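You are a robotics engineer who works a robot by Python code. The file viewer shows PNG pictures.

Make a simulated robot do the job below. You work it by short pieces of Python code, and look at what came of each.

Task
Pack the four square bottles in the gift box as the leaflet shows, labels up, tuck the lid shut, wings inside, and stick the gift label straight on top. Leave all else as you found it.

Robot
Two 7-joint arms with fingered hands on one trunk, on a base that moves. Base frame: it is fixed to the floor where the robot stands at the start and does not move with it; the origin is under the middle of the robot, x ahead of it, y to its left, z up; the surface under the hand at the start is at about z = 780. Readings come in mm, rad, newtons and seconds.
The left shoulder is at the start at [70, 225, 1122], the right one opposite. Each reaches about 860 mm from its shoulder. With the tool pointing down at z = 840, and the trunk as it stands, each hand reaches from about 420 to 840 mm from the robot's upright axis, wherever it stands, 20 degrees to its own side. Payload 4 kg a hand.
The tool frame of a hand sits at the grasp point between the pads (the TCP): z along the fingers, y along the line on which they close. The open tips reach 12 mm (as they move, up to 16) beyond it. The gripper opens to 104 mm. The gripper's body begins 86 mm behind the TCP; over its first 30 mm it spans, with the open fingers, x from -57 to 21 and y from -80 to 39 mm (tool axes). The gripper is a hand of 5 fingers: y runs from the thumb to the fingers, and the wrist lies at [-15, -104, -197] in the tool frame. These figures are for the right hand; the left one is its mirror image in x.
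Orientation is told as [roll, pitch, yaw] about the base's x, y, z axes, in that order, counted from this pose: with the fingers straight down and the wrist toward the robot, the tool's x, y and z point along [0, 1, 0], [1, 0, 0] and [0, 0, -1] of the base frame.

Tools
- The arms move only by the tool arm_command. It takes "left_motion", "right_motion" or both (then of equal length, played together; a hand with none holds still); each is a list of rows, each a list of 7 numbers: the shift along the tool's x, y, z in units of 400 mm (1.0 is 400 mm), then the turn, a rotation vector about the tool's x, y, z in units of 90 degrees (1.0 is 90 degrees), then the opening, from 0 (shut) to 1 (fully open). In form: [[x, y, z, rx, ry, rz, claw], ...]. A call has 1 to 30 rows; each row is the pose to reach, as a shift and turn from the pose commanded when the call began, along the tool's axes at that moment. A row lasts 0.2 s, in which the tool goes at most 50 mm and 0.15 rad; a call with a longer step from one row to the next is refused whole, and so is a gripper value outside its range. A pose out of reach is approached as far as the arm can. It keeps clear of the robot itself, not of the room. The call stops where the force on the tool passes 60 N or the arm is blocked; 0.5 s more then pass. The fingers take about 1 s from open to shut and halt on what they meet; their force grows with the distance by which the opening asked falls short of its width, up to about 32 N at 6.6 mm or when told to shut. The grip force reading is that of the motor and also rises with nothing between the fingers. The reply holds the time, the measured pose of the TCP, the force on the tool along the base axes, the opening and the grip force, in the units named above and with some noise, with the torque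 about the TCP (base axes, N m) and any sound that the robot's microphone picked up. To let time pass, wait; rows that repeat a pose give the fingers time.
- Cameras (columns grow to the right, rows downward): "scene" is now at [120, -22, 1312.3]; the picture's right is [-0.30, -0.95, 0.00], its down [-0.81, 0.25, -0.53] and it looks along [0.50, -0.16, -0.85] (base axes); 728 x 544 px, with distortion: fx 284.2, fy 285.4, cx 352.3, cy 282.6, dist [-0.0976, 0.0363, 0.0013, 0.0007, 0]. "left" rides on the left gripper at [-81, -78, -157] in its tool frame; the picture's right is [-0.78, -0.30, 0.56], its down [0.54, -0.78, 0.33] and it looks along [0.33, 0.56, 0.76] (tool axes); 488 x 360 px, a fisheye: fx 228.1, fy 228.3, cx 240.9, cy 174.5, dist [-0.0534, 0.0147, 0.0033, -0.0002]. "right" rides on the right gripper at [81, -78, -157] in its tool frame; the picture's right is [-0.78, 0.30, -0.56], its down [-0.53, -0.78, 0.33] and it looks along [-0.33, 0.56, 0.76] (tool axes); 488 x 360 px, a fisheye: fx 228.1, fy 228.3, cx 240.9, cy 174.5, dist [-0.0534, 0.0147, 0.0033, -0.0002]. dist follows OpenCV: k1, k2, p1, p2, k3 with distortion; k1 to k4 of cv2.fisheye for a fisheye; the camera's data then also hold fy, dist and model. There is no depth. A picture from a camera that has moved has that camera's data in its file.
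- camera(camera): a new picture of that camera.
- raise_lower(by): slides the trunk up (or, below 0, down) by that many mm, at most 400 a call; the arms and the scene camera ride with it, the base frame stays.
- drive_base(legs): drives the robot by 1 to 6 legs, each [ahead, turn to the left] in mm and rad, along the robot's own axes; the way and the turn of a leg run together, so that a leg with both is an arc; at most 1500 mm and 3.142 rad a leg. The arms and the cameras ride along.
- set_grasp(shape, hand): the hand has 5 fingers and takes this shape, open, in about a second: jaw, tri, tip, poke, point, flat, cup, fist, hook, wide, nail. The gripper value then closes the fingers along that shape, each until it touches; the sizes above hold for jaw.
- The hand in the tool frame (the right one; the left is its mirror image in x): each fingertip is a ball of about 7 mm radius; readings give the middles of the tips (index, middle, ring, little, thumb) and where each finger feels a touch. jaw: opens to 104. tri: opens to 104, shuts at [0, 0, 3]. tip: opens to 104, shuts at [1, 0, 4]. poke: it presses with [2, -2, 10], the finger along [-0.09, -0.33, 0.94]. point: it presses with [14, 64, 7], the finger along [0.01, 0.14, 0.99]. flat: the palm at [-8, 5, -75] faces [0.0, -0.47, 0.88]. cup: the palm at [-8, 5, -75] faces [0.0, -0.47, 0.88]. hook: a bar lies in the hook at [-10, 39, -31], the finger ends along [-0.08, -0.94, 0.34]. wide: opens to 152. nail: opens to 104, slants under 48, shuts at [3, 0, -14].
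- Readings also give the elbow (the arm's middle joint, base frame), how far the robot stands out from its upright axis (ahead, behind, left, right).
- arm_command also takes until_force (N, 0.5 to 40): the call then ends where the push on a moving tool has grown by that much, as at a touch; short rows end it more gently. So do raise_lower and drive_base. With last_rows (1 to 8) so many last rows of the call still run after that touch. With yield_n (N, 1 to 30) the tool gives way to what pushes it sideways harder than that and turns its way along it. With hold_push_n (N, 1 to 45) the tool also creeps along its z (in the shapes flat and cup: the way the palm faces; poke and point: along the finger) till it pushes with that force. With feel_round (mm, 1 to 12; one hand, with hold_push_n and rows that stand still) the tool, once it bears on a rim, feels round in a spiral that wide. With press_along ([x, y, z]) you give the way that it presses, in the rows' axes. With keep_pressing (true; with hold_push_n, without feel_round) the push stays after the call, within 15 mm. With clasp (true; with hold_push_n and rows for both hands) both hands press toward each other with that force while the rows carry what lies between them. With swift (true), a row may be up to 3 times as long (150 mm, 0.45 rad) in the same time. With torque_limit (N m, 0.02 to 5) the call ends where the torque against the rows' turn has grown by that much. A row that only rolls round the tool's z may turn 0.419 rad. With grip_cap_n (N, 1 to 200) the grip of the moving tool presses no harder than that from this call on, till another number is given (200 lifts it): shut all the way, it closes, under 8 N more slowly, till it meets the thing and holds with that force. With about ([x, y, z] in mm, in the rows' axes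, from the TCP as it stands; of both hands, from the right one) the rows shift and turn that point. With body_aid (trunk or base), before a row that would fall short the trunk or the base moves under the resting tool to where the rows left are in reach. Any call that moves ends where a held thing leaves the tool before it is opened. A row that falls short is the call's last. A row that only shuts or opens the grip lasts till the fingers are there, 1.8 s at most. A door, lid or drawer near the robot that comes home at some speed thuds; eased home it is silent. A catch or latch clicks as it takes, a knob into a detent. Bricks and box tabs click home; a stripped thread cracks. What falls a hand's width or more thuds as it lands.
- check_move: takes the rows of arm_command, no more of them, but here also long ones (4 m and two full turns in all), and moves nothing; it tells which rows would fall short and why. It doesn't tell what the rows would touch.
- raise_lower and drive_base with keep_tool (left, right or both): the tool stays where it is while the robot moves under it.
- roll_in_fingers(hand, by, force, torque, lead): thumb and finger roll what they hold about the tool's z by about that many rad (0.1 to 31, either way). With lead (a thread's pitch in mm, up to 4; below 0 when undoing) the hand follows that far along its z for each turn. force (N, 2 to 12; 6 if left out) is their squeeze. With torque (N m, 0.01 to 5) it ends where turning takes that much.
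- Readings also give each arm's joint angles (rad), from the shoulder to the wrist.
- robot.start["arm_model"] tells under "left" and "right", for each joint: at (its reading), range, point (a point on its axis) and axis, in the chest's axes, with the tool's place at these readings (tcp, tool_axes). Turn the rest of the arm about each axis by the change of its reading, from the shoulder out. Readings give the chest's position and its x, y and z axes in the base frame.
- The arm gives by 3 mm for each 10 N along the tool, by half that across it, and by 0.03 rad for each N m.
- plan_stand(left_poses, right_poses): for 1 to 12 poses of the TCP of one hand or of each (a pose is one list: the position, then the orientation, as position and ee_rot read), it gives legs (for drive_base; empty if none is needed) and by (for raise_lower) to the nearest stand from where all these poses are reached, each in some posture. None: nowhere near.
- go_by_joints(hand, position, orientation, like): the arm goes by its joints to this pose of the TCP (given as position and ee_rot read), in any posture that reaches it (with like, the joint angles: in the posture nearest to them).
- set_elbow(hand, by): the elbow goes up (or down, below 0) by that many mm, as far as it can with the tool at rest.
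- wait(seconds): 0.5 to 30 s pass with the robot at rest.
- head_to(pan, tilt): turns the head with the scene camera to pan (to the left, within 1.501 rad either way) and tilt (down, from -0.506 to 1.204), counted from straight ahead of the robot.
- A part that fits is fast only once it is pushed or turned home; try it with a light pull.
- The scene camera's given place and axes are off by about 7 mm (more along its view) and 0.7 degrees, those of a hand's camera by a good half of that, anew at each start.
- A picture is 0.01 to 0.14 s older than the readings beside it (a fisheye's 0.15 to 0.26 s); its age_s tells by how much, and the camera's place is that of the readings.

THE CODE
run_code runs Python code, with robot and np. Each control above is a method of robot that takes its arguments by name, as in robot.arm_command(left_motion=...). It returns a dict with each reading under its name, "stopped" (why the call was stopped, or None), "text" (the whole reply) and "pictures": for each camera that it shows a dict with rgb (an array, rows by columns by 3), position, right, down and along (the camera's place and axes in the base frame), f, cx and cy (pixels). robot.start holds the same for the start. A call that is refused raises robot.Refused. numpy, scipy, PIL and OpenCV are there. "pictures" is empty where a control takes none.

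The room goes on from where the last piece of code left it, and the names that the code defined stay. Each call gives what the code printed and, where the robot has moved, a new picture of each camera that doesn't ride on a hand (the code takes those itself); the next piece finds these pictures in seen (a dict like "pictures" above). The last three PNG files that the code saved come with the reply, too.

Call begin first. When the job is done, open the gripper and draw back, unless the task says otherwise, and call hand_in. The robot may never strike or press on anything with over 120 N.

Request:
begin()

```text
The code runs in /workdir/runs/start0.
time: 0.0
left_position: [594.4, 161.6, 1058.7]
left_ee_rot: [-0.001, 0.001, 0.002]
left_wrist_force: [-0.5, 0.6, 0.4]
left_wrist_torque: [-0.01, 0.02, 0.02]
left_finger_gap: 103.5
left_gripper_force: 0.1
left_shape: jaw
left_fingertips: [[-5.8, 57.1, 2.8], [10.1, 58.9, 4.0], [28.0, 59.8, -0.1], [43.6, 56.2, -19.3], [1.0, -58.8, 2.0]]
left_joint angles: [1.461, 0.628, -0.993, 1.744, 0.998, -1.728, 0.894]
left_elbow: [344.2, 407.3, 1103.8]
right_position: [471.4, -306.1, 1031.7]
right_ee_rot: [0.001, -0.001, 0.0]
right_wrist_force: [1.3, -0.9, 0.2]
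right_wrist_torque: [0.0, 0.0, 0.0]
right_finger_gap: 103.7
right_gripper_force: 0.1
right_shape: jaw
right_fingertips: [[5.7, 58.2, 3.2], [-11.2, 58.6, 4.6], [-28.7, 58.9, 0.2], [-43.2, 57.2, -18.9], [-0.1, -59.3, 2.3]]
right_joint angles: [0.951, 1.105, -0.426, 2.189, -1.984, 1.756, -2.393]
right_elbow: [206.2, -516.0, 1046.8]
trunk travel left (down, up): [-617.0, 323.0]
robot x, y, heading: [-3.6, 1.6, -0.001]
stands out: [669.0, 270.0, 484.0, 597.0]
chest position: [0.9, -0.4, 1121.9]
chest axes: [[1.0, 0.0, -0.0002], [0.0, 1.0, 0.0001], [0.0002, -0.0001, 1.0]]
head pan, tilt: [-0.304, 1.014]
at 0 s; pictures: scene
```

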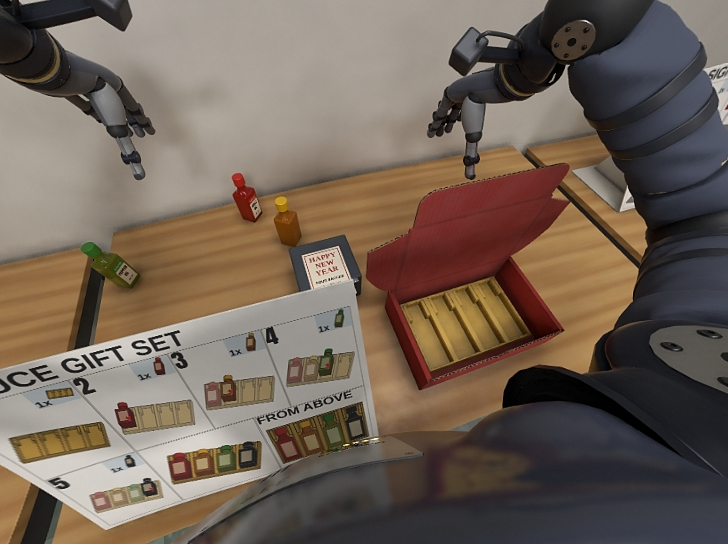

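```python
from PIL import Image
import cv2
print(robot.start.keys())
print(robot.start['pictures']['scene'].keys())
for k,v in robot.start['pictures']['scene'].items():
    if k!='rgb': print(k,v)
print(robot.start['arm_model'])
def save(p,name,scale=1,crop=None):
    a=p['rgb'] if isinstance(p,dict) else p
    if crop: a=a[crop[1]:crop[3],crop[0]:crop[2]]
    im=Image.fromarray(np.ascontiguousarray(a).astype(np.uint8))
    if scale!=1: im=im.resize((int(im.width*scale),int(im.height*scale)),Image.BICUBIC)
    im.save(name)
s0=robot.start['pictures']['scene']
save(s0,'s0.png',2)
l=robot.camera(camera='left'); r=robot.camera(camera='right')
print(l.keys())
save(l['pictures']['left'],'l.png',2); save(r['pictures']['right'],'r.png',2)
print({k:v for k,v in l['pictures']['left'].items() if k!='rgb'})
```

```text
dict_keys(['stopped', 'text', 'time', 'left_position', 'left_ee_rot', 'left_wrist_force', 'left_wrist_torque', 'left_finger_gap', 'left_gripper_force', 'left_shape', 'left_fingertips', 'left_joint angles', 'left_elbow', 'right_position', 'right_ee_rot', 'right_wrist_force', 'right_wrist_torque', 'right_finger_gap', 'right_gripper_force', 'right_shape', 'right_fingertips', 'right_joint angles', 'right_elbow', 'trunk travel left (down, up)', 'robot x, y, heading', 'stands out', 'chest position', 'chest axes', 'head pan, tilt', 'pictures', 'arm_model'])
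dict_keys(['position', 'right', 'down', 'along', 'f', 'cx', 'cy', 'fy', 'dist', 'model', 'age_s', 'rgb'])
position [ 120.   -22.  1312.3]
right [-0.2992 -0.9542  0.    ]
down [-0.8101  0.254  -0.5284]
along [ 0.5042 -0.1581 -0.849 ]
f 284.2
cx 352.3
cy 282.6
fy 285.4
dist [-0.0976  0.0363  0.0013  0.0007  0.    ]
model radial
age_s 0.052
{'left': {'at': [1.46136, 0.62797, -0.99239, 1.74428, 0.99815, -1.7277, 0.89361], 'range': [[-1.15192, 2.96706], [-0.40143, 2.56563], [-2.56563, 2.56563], [0.03491, 2.51327], [-2.86234, 2.86234], [-2.00713, 2.00713], [-3.00197, 3.00197]], 'point': [[69.8, 155.1, 0.1], [69.8, 225.1, 0.1], [149.4, 283.2, -8.7], [346.2, 405.4, -19.3], [403.8, 338.3, 30.0], [488.5, 176.3, 134.9], [521.5, 176.3, 91.0]], 'axis': [[0.0, -1.0, 0.0001], [0.1091, 0.0001, 0.994], [-0.8044, -0.5874, 0.0883], [0.2278, -0.4424, -0.8674], [-0.4015, 0.7689, -0.4976], [-0.622, -0.6277, -0.468], [-0.6012, 0.0001, 0.7991]], 'slides': [False, False, False, False, False, False, False], 'tcp': [592.8, 161.2, -62.4], 'tool_axes': [[-0.0011, 1.0, -0.0009], [1.0, 0.0011, -0.0008], [-0.0008, -0.0009, -1.0]]}, 'right': {'at': [0.95086, 1.10514, -0.42516, 2.18882, -1.98357, 1.75667, -2.39354], 'range': [[-1.15192, 2.96706], [-0.40143, 2.56563], [-2.56563, 2.56563], [0.03491, 2.51327], [-2.86234, 2.86234], [-2.00713, 2.00713], [-3.00197, 3.00197]], 'point': [[69.8, -154.9, 0.1], [69.8, -224.9, 0.1], [106.0, -313.4, -25.7], [207.0, -516.1, -75.4], [268.6, -462.2, -15.9], [366.4, -321.2, 106.6], [399.5, -321.2, 62.7]], 'axis': [[0.0, -1.0, 0.0001], [-0.5808, 0.0, -0.814], [0.3656, -0.8935, -0.2608], [-0.423, -0.409, 0.8085], [0.464, 0.6687, 0.581], [-0.5432, 0.7329, -0.4097], [0.602, -0.0002, -0.7985]], 'slides': [False, False, False, False, False, False, False], 'tcp': [470.9, -306.3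, -90.7], 'tool_axes': [[-0.0001, 1.0, -0.0003], [1.0, 0.0001, 0.0002], [0.0002, -0.0003, -1.0]]}}
dict_keys(['stopped', 'text', 'taken', 'pictures'])
{'position': array([ 514.9,   80.4, 1217.3]), 'right': array([-0.2958, -0.7766, -0.5562]), 'down': array([-0.7775,  0.5341, -0.3321]), 'along': array([ 0.555 ,  0.3343, -0.7618]), 'f': 228.1, 'cx': 240.9, 'cy': 174.5, 'fy': 228.3, 'dist': array([-0.0534,  0.0147,  0.0033, -0.0002]), 'model': 'fisheye', 'age_s': 0.231}
at 0 s; pictures: s0.png, l.png, r.png
```

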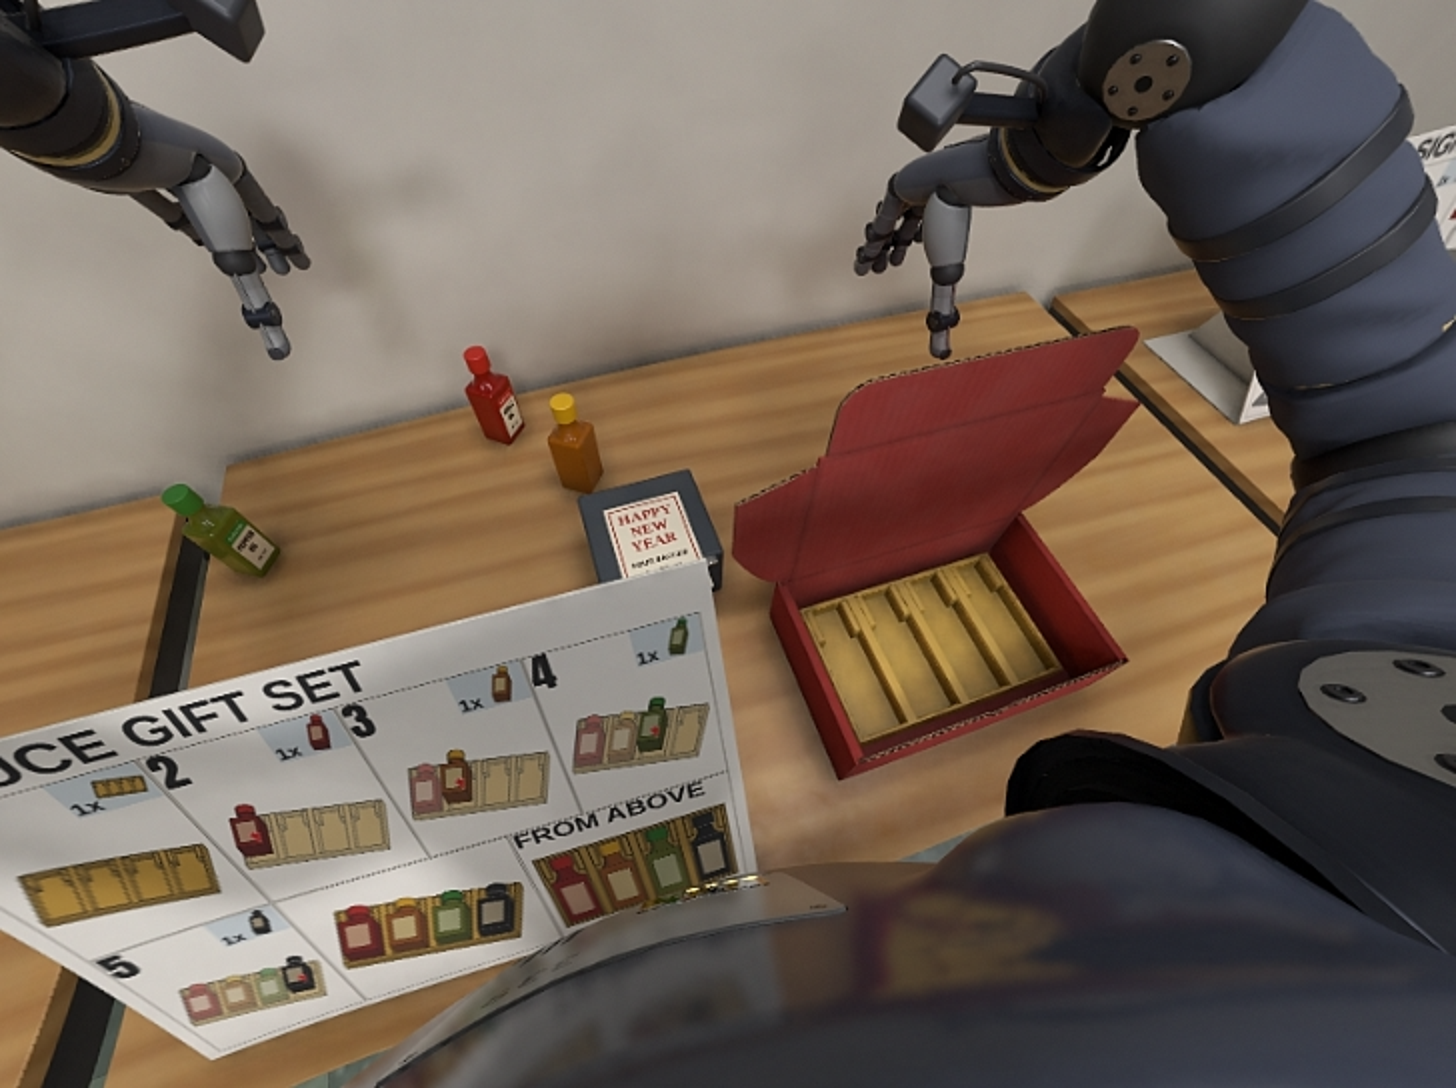

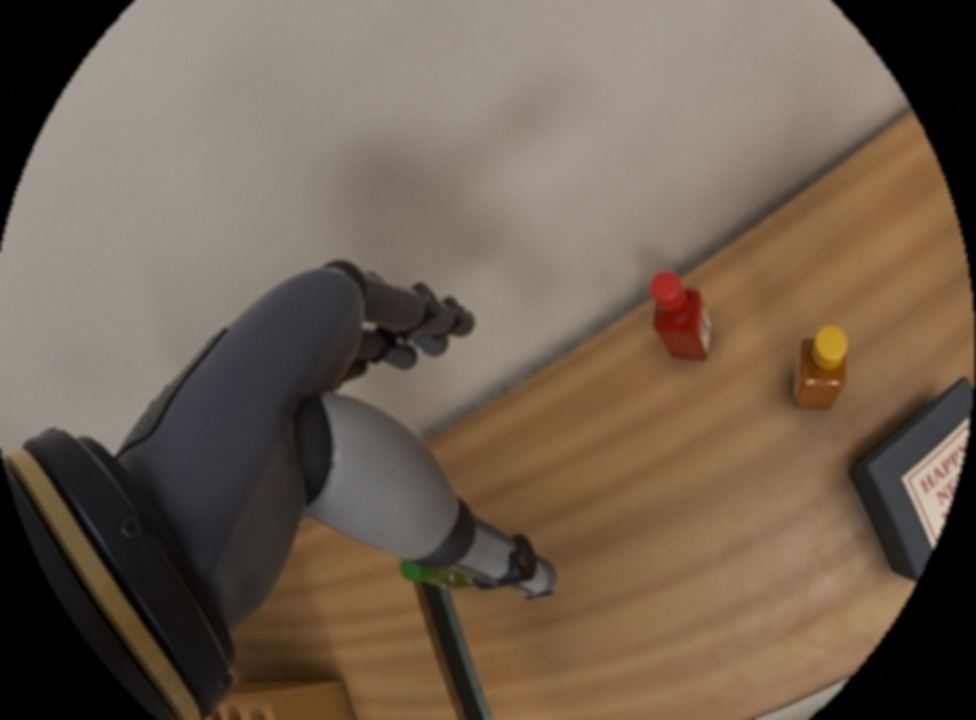

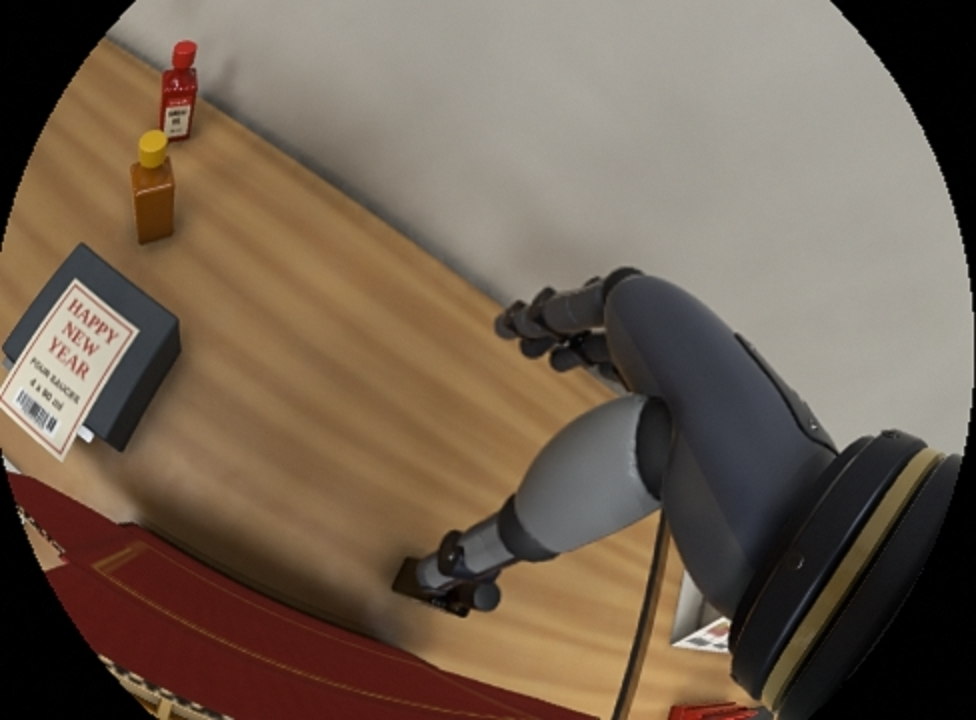

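```python
from scipy.spatial.transform import Rotation as Rot
np.set_printoptions(precision=3,suppress=True,linewidth=160)
def ray(p,u,v):
    K=np.array([[p['f'],0,p['cx']],[0,p['fy'],p['cy']],[0,0,1.]])
    if p['model']=='fisheye':
        x=(u-p['cx'])/p['f']; y=(v-p['cy'])/p['fy']; td=np.hypot(x,y); k=p['dist']; th=td
        for _ in range(30):
            f=th*(1+k[0]*th**2+k[1]*th**4+k[2]*th**6+k[3]*th**8)-td
            th-=f/(1+3*k[0]*th**2+5*k[1]*th**4+7*k[2]*th**6+9*k[3]*th**8)
        s=np.sin(th)/max(td,1e-9)
        c=np.array([x*s,y*s,np.cos(th)])
    else:
        q=cv2.undistortPointsIter(np.array([[[u,v]]],float),K,np.array(p['dist'],float),None,None,(3,100,1e-10))[0,0]
        c=np.array([q[0],q[1],1.])
    d=c[0]*np.array(p['right'])+c[1]*np.array(p['down'])+c[2]*np.array(p['along'])
    return np.array(p['position'],float),d/np.linalg.norm(d)
def proj(p,X):
    X=np.atleast_2d(np.array(X,float))-np.array(p['position'])
    c=np.stack([X@np.array(p['right']),X@np.array(p['down']),X@np.array(p['along'])],1)
    k=p['dist']
    if p['model']=='fisheye':
        r=np.hypot(c[:,0],c[:,1]); th=np.arctan2(r,c[:,2])
        td=th*(1+k[0]*th**2+k[1]*th**4+k[2]*th**6+k[3]*th**8)
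        x=c[:,0]*td/np.maximum(r,1e-9); y=c[:,1]*td/np.maximum(r,1e-9)
    else:
        a=c[:,0]/c[:,2]; b=c[:,1]/c[:,2]; r2=a*a+b*b
        m=1+k[0]*r2+k[1]*r2**2+k[4]*r2**3
        x=a*m+2*k[2]*a*b+k[3]*(r2+2*a*a); y=b*m+k[2]*(r2+2*b*b)+2*k[3]*a*b
    return np.stack([p['f']*x+p['cx'],p['fy']*y+p['cy']],1)
def onz(p,u,v,z):
    o,d=ray(p,u,v); return o+d*(z-o[2])/d[2]
def tri(*obs):
    A=np.zeros((3,3)); b=np.zeros(3); L=[]
    for p,u,v in obs:
        o,d=ray(p,u,v); M=np.eye(3)-np.outer(d,d); A+=M; b+=M@o; L.append((o,M))
    X=np.linalg.solve(A,b)
    return X,[round(float(np.linalg.norm(M@(X-o))),1) for o,M in L]
def cam(c):
    return robot.camera(camera=c)['pictures'][c]
L0=l['pictures']['left']; R0=r['pictures']['right']
print('red cap',tri((s0,238,177),(L0,333,143),(R0,92,25)))
print('yel cap',tri((s0,281,201),(L0,415,171),(R0,76,71)))
print('green cap',tri((s0,88,247),(L0,204,285)))
print('dispenser corner',tri((s0,290,249),(L0,426,233),(R0,41,122)))
P={}
for nm,(pan,tilt) in dict(a=(0.5,0.9),b=(-0.9,0.8),c=(0,0.6)).items():
    rr=robot.head_to(pan=pan,tilt=tilt); P[nm]=cam('scene'); save(P[nm],f'h{nm}.png',1.5)
```

```text
red cap (array([690.313,  57.102, 912.016]), [8.5, 3.7, 5.4])
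yel cap (array([580.524, -21.804, 914.291]), [7.4, 2.8, 5.4])
green cap (array([583.337, 359.865, 914.269]), [3.4, 3.4])
dispenser corner (array([500.933,  -9.597, 854.523]), [5.3, 3.7, 4.9])
at 5 s; pictures: scene, ha.png, hb.png, hc.png
```

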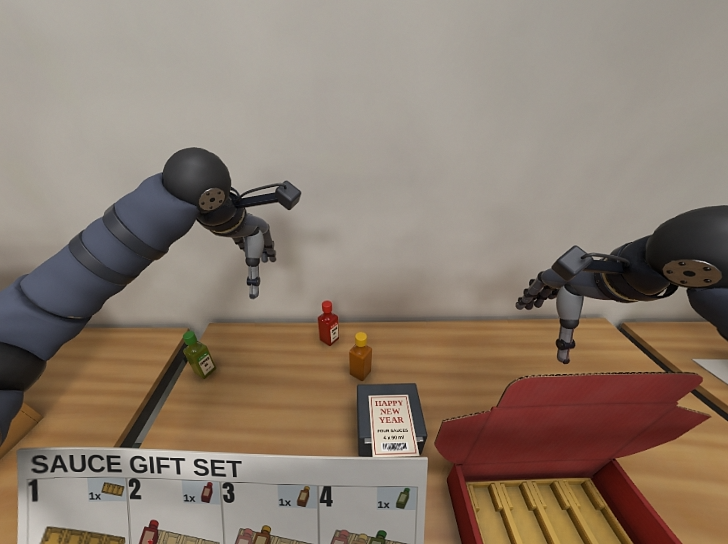

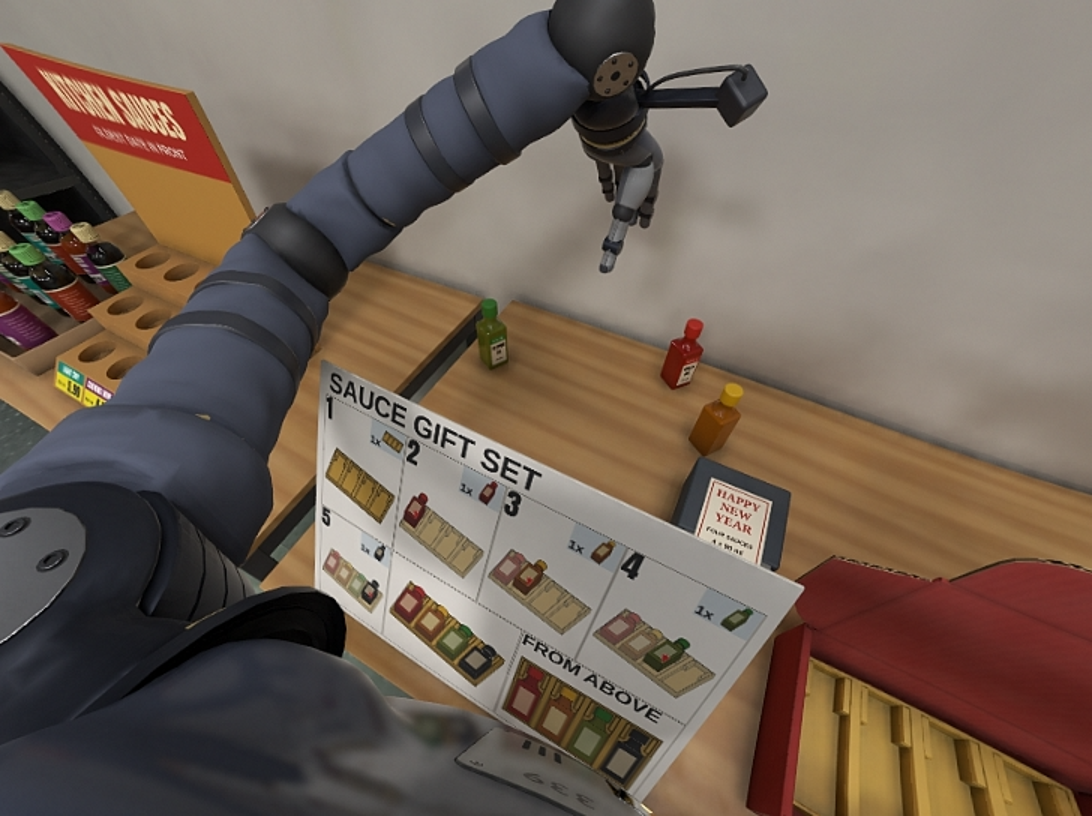

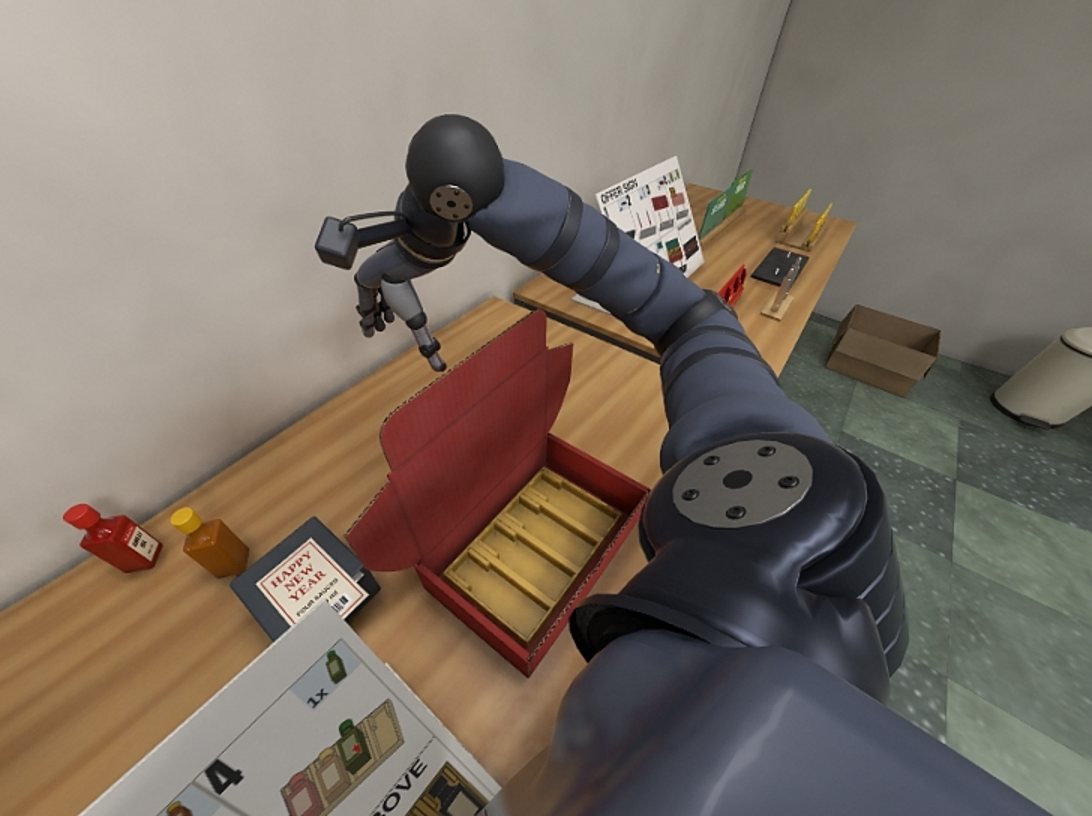

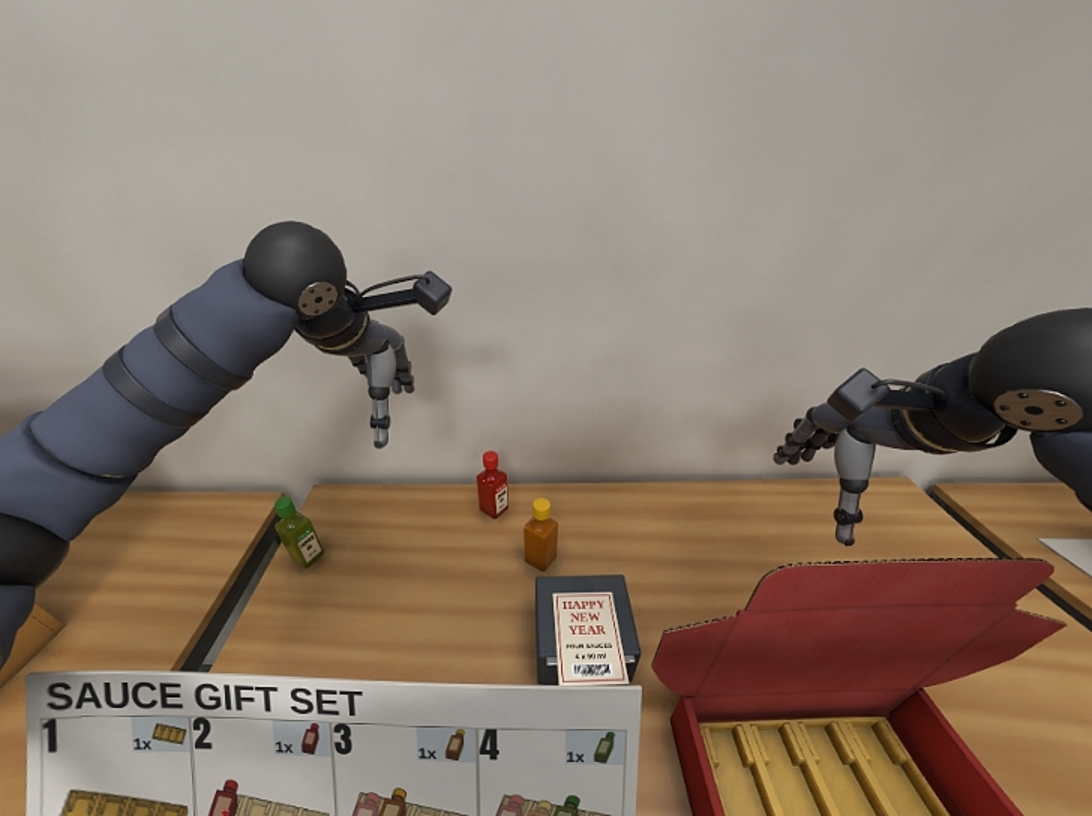

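```python
rr=robot.head_to(pan=0.25,tilt=1.2); P['d']=cam('scene'); save(P['d'],'hd.png',3,crop=(100,150,620,520))
rr=robot.head_to(pan=-0.7,tilt=1.1); P['e']=cam('scene'); save(P['e'],'he.png',4,crop=(220,100,520,420))
print({k:v for k,v in P['e'].items() if k!='rgb'})
```

```text
{'position': array([ 101.3,  -43.1, 1306.2]), 'right': array([-0.644, -0.765,  0.   ]), 'down': array([-0.682,  0.574, -0.453]), 'along': array([ 0.347, -0.292, -0.891]), 'f': 284.2, 'cx': 352.3, 'cy': 282.6, 'fy': 285.4, 'dist': array([-0.098,  0.036,  0.001,  0.001,  0.   ]), 'model': 'radial', 'age_s': 0.042}
at 8 s; pictures: scene, hd.png, he.png
```

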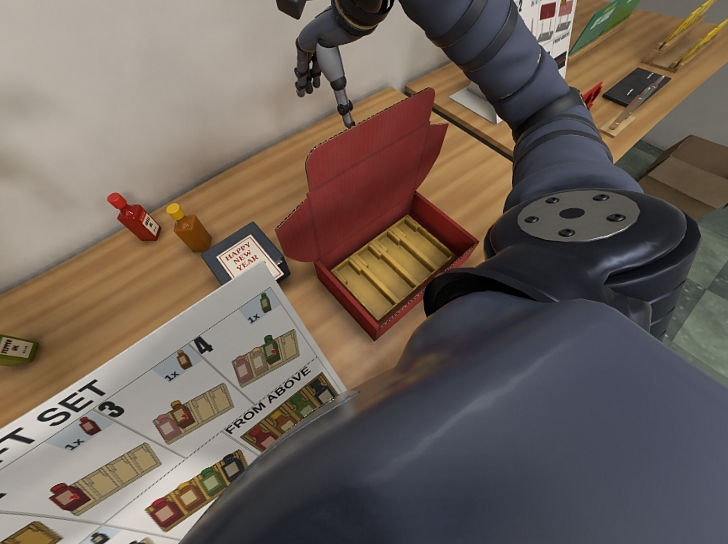

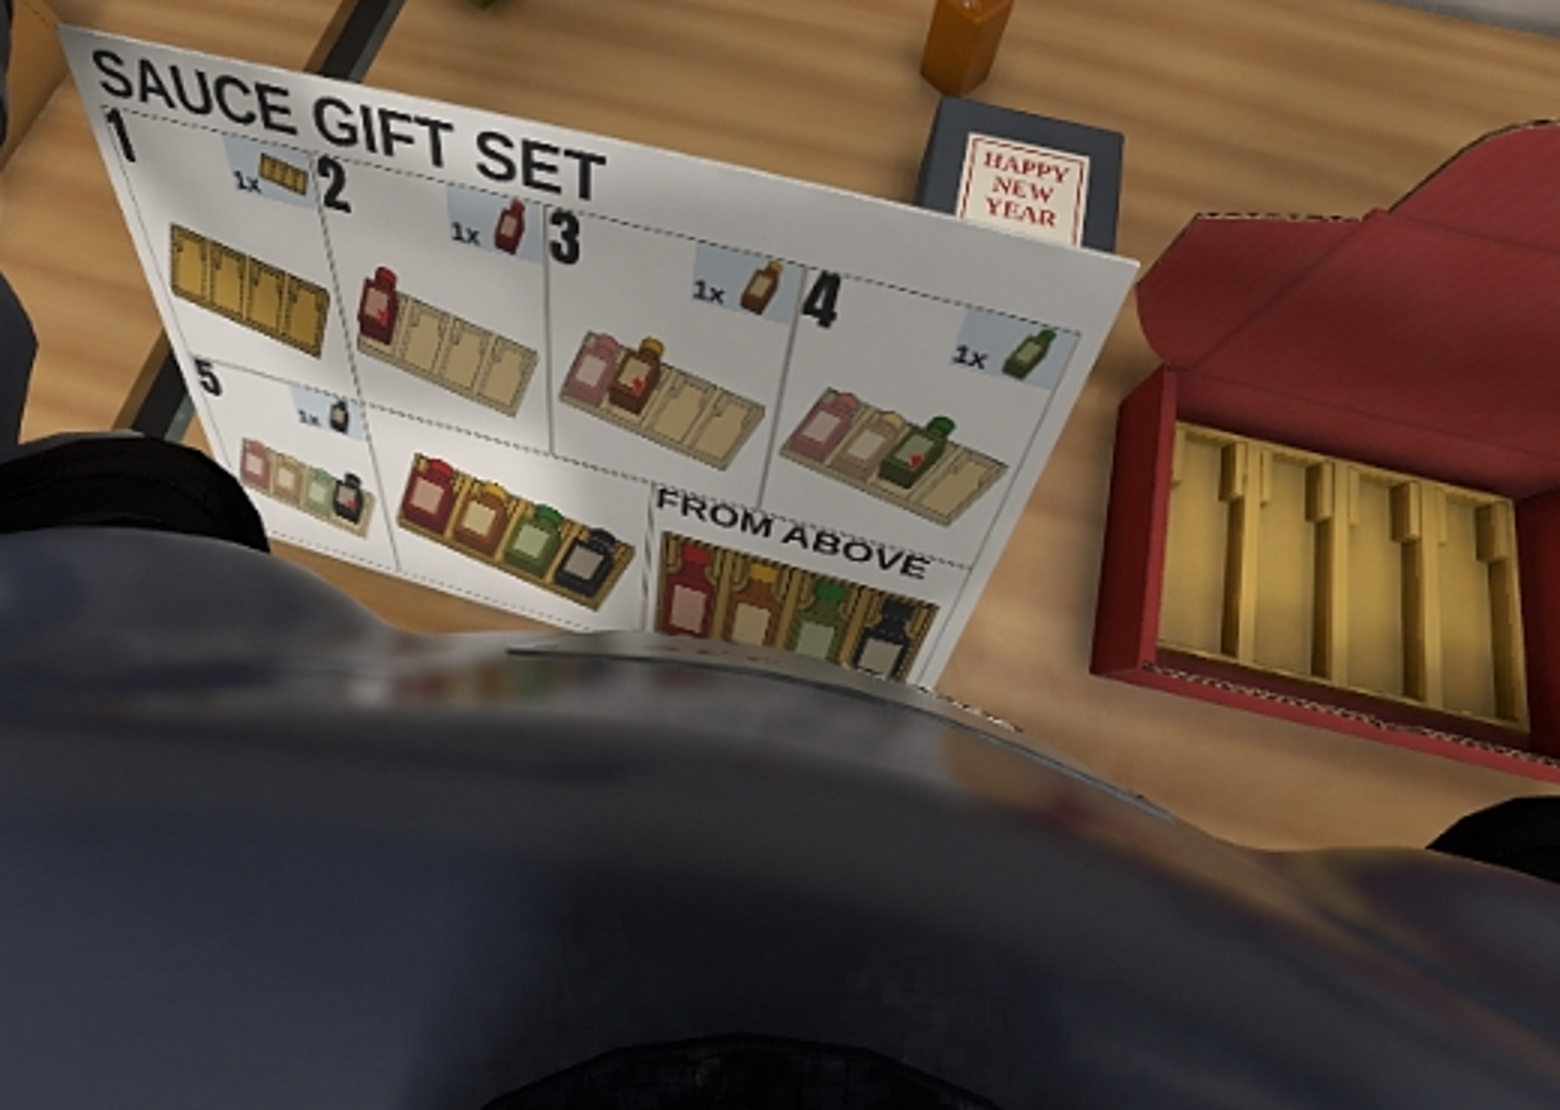

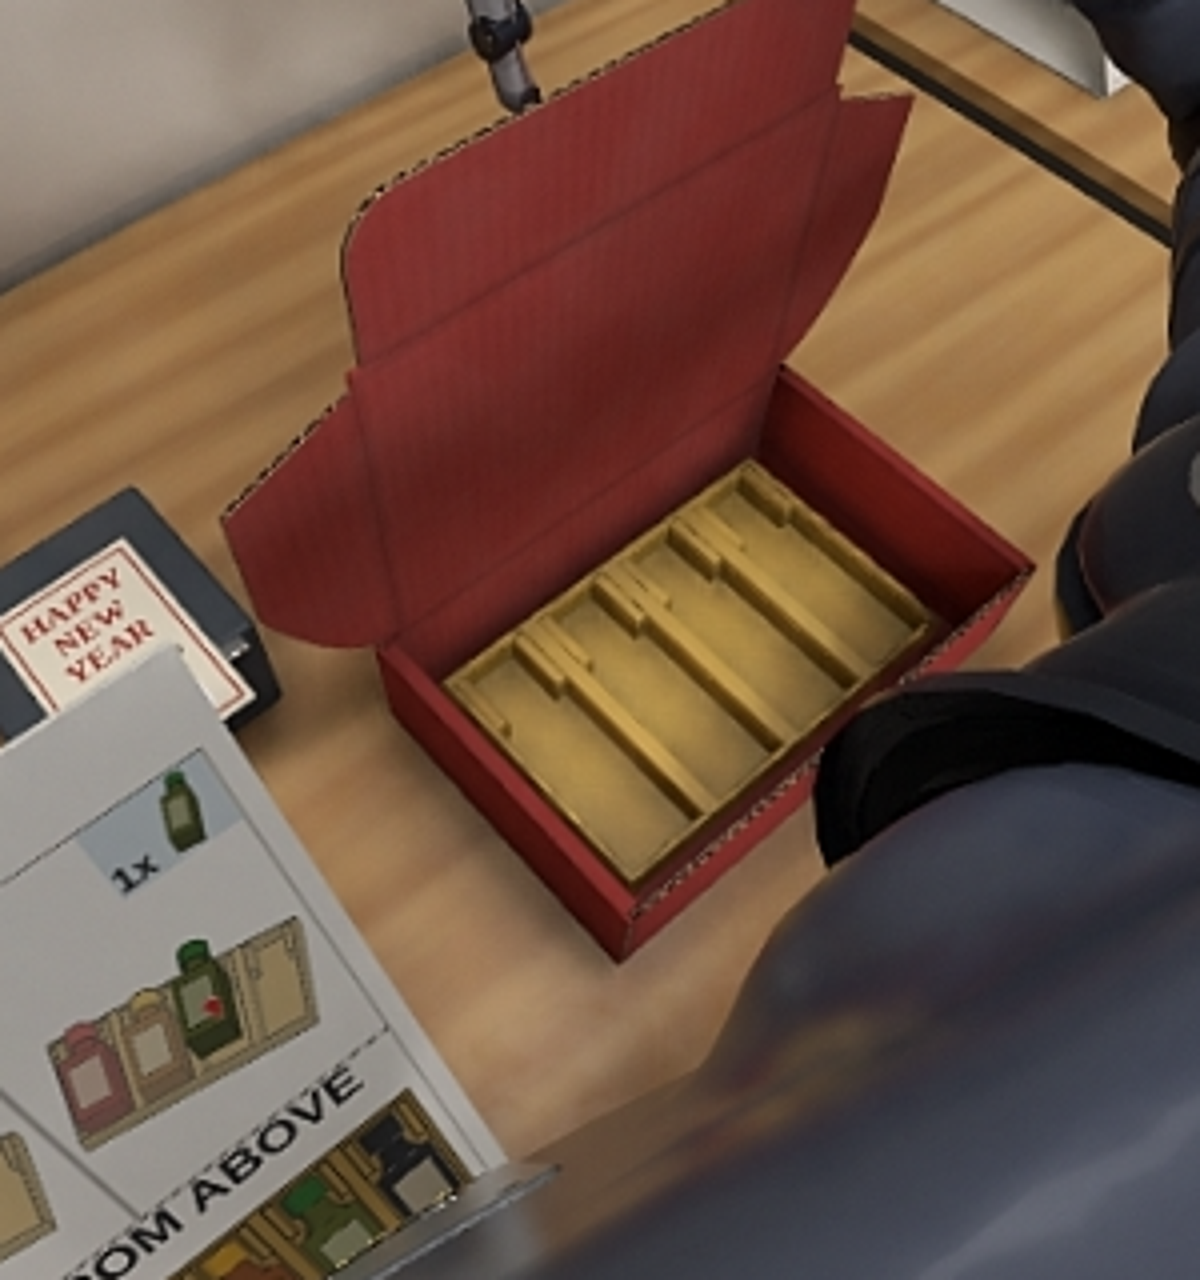

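```python
rr=robot.head_to(pan=-0.45,tilt=1.0); P['f']=cam('scene')
rr=robot.raise_lower(by=250); print(rr['text'])
P['g']=cam('scene'); save(P['f'],'f.png',4,crop=(280,120,600,420)); save(P['g'],'g.png',5,crop=(250,170,530,430))
R1=cam('right'); save(R1,'r.png',2)
```

```text
time: 13.0
left_position: [592.8, 161.4, 1308.3]
left_ee_rot: [-0.001, 0.001, 0.002]
left_wrist_force: [0.0, -0.2, 0.3]
left_wrist_torque: [0.01, 0.01, -0.03]
left_finger_gap: 103.5
left_gripper_force: 0.1
left_shape: jaw
left_fingertips: [[-5.8, 57.1, 2.8], [10.1, 58.9, 4.0], [28.0, 59.8, -0.1], [43.6, 56.2, -19.3], [1.0, -58.8, 2.0]]
left_joint angles: [1.466, 0.628, -0.995, 1.744, 1.002, -1.728, 0.894]
left_elbow: [345.9, 406.0, 1352.7]
right_position: [471.4, -306.3, 1281.0]
right_ee_rot: [0.001, -0.001, 0.0]
right_wrist_force: [0.1, 0.2, -0.4]
right_wrist_torque: [-0.02, 0.0, 0.0]
right_finger_gap: 103.7
right_gripper_force: 0.2
right_shape: jaw
right_fingertips: [[5.7, 58.2, 3.2], [-11.2, 58.6, 4.6], [-28.7, 58.9, 0.2], [-43.2, 57.2, -18.9], [-0.1, -59.3, 2.3]]
right_joint angles: [0.956, 1.105, -0.428, 2.187, -1.981, 1.759, -2.395]
right_elbow: [208.4, -516.1, 1296.3]
trunk travel left (down, up): [-867.0, 73.0]
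robot x, y, heading: [-3.6, 1.6, -0.001]
stands out: [669.0, 270.0, 484.0, 596.0]
chest position: [0.6, 1.1, 1370.2]
chest axes: [[1.0, 0.0, -0.0004], [0.0, 1.0, 0.0001], [0.0004, -0.0001, 1.0]]
head pan, tilt: [-0.449, 0.998]
at 13 s; pictures: scene, f.png, g.png, r.png
```

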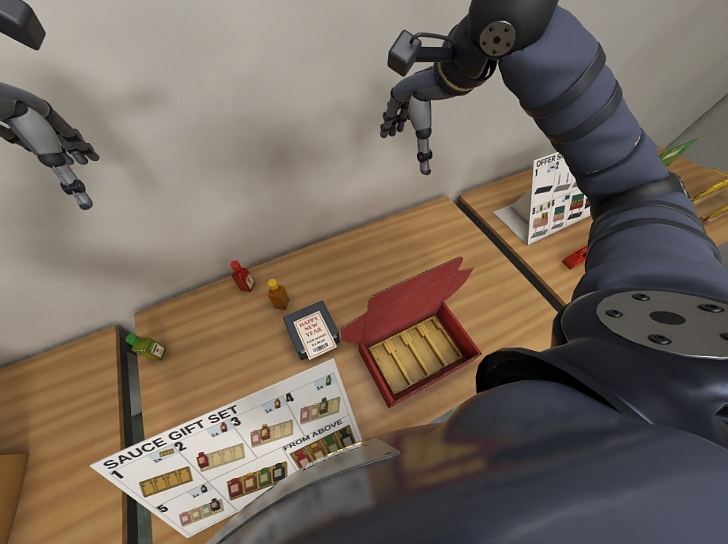

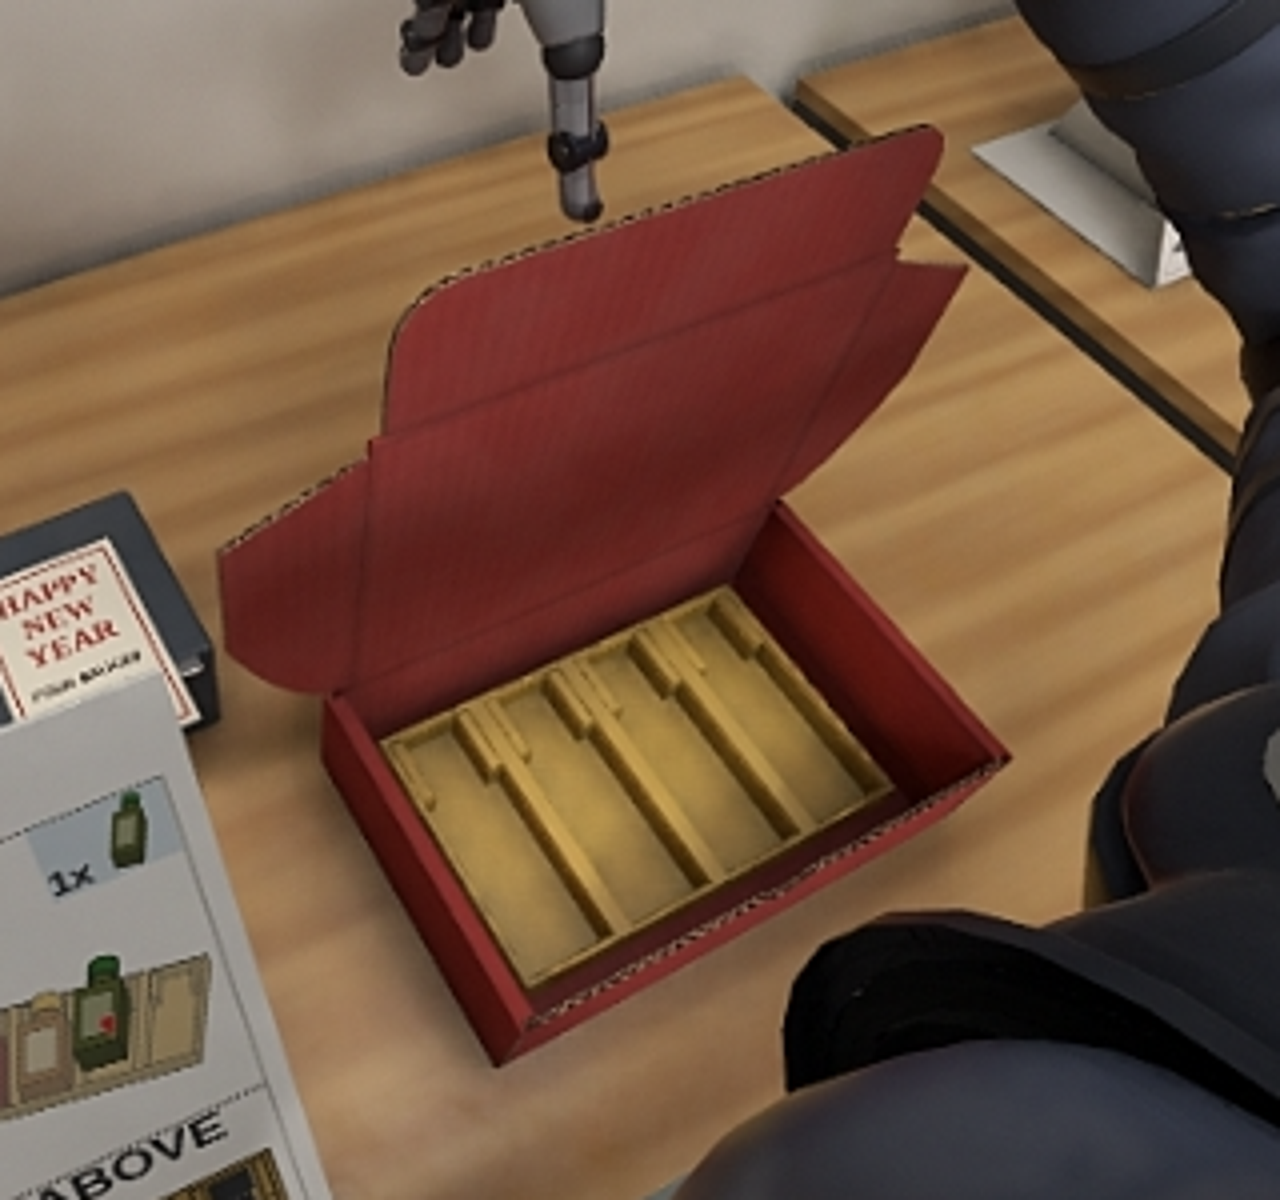

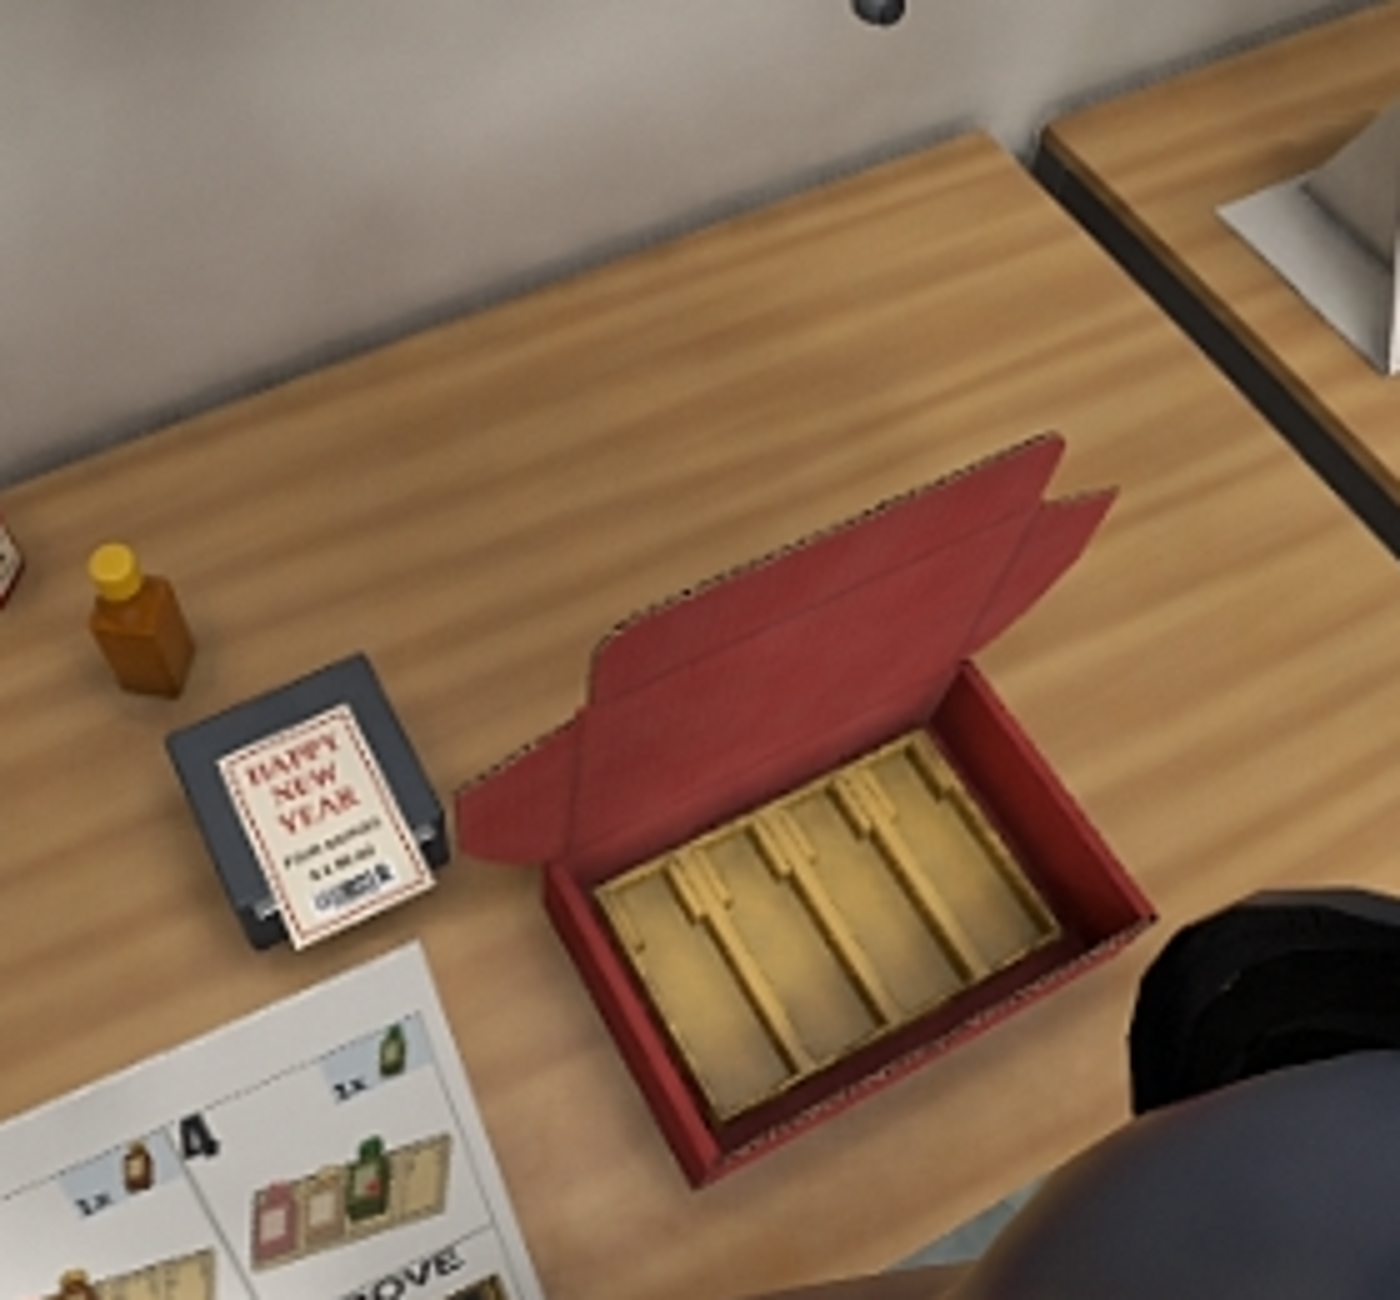

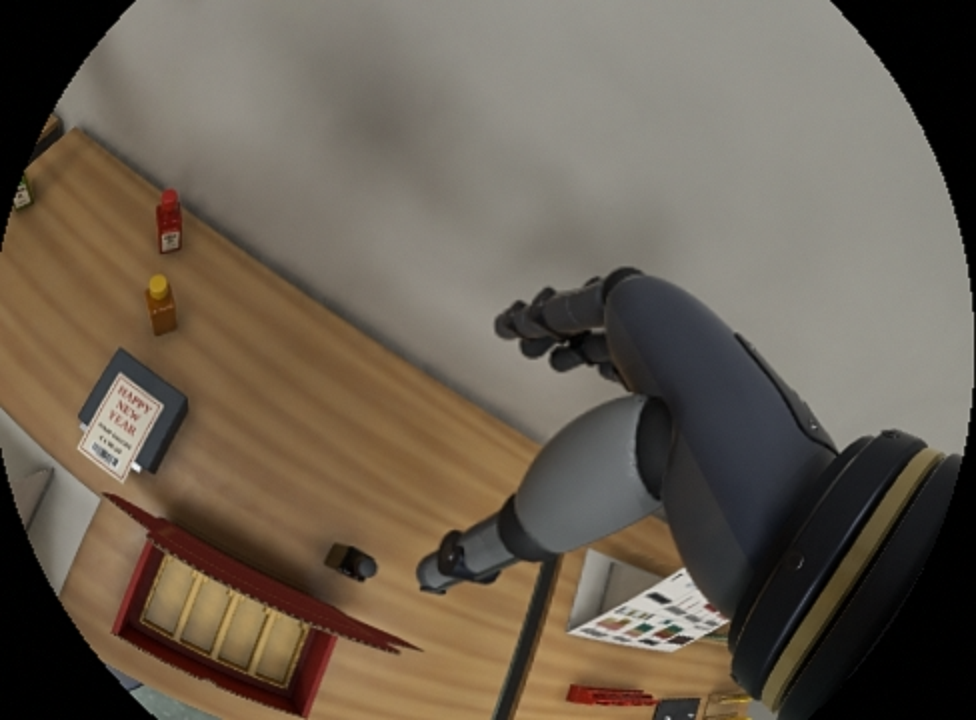

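```python
def px(u,v,s,c=(0,0)): return (c[0]+(u+.5)/s-.5, c[1]+(v+.5)/s-.5)
F=lambda u,v:(P['f'],*px(u,v,4,(280,120)))
G=lambda u,v:(P['g'],*px(u,v,5,(250,170)))
RR=lambda u,v:(R1,*px(u,v,2))
pts=dict(FLtop=[F(527,1030),G(715,1168),RR(113,632)],FRtop=[F(1012,757),G(1160,917),RR(308,718)],
BLtop=[F(330,697),G(550,866),RR(148,540)],BRtop=[F(783,500),G(968,660),RR(336,637)],FLbot=[F(497,1067),G(697,1188)],
lidL=[F(370,440),G(586,708)],lidR=[F(900,247),G(1043,497)],wingL=[F(219,551),G(455,792),RR(103,494)],wingR=[F(967,267),G(1118,488),RR(423,651)],
flapR=[F(930,126),G(1055,433)],
trayBL=[F(381,742),G(594,889)],trayBR=[F(728,586),G(925,728)],trayFR=[F(893,790),G(1061,935)],trayFL=[F(527,988),G(722,1124)],
dispBR=[F(127,491),G(362,652),RR(187,398)],labBR=[F(107,538),G(348,703),RR(165,405)],labFR=[F(200,719),G(437,884),RR(123,481)],
labFL=[G(297,949),RR(80,444)],labBL=[G(214,759),RR(118,373)],leafTR=[F(163,680),G(418,940)],tabBR=[F(742,75),G(980,128)])
for k,v in pts.items(): print(k,*tri(*v))
print('black cap',tri((R0,242,298),(R1,183,283)))
print('leaf TL',tri((P['g'],90,466),(P['c'],18,448)), 'BL',tri((P['g'],184,537),(s0,107,530)))
```

```text
FLtop [ 181.051 -168.003  858.346] [1.4, 1.5, 1.0]
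FRtop [ 183.582 -432.669  864.039] [1.2, 1.5, 0.6]
BLtop [ 329.085 -160.672  899.684] [7.5, 7.6, 13.2]
BRtop [ 328.684 -402.729  911.562] [10.0, 8.1, 12.3]
FLbot [ 187.171 -175.948  750.511] [0.7, 0.7]
lidL [ 353.857 -178.86  1019.614] [1.5, 1.5]
lidR [ 353.967 -422.81  1025.238] [0.9, 0.9]
wingL [ 349.398 -118.841  995.995] [2.5, 2.9, 5.0]
wingR [ 349.513 -473.384 1004.319] [2.0, 2.6, 1.5]
flapR [ 354.196 -405.701 1083.538] [0.2, 0.2]
trayBL [ 346.297 -193.282  799.14 ] [0.7, 0.7]
trayBR [ 347.016 -416.145  801.82 ] [0.7, 0.7]
trayFR [ 205.677 -408.177  810.797] [1.2, 1.2]
trayFL [ 205.01  -194.105  799.204] [0.3, 0.3]
dispBR [ 500.572 -126.169  867.368] [2.8, 3.9, 5.9]
labBR [ 475.827 -106.329  867.1  ] [3.1, 2.6, 5.0]
labFR [ 362.841 -107.085  864.466] [2.0, 1.5, 1.9]
labFL [365.67  -31.479 855.225] [1.4, 1.4]
labBL [470.887 -31.314 874.492] [5.0, 5.0]
leafTR [ 288.136  -73.737 1030.935] [0.3, 0.3]
tabBR [ 778.624 -776.732  793.343] [1.4, 1.4]
black cap (array([ 417.151, -411.751,  922.259]), [1.5, 1.5])
leaf TL (array([ 286.123,  356.924, 1041.016]), [1.8, 1.8]) BL (array([138.043, 368.356, 765.786]), [4.1, 4.1])
at 13 s; pictures: none, as the robot has not moved
```

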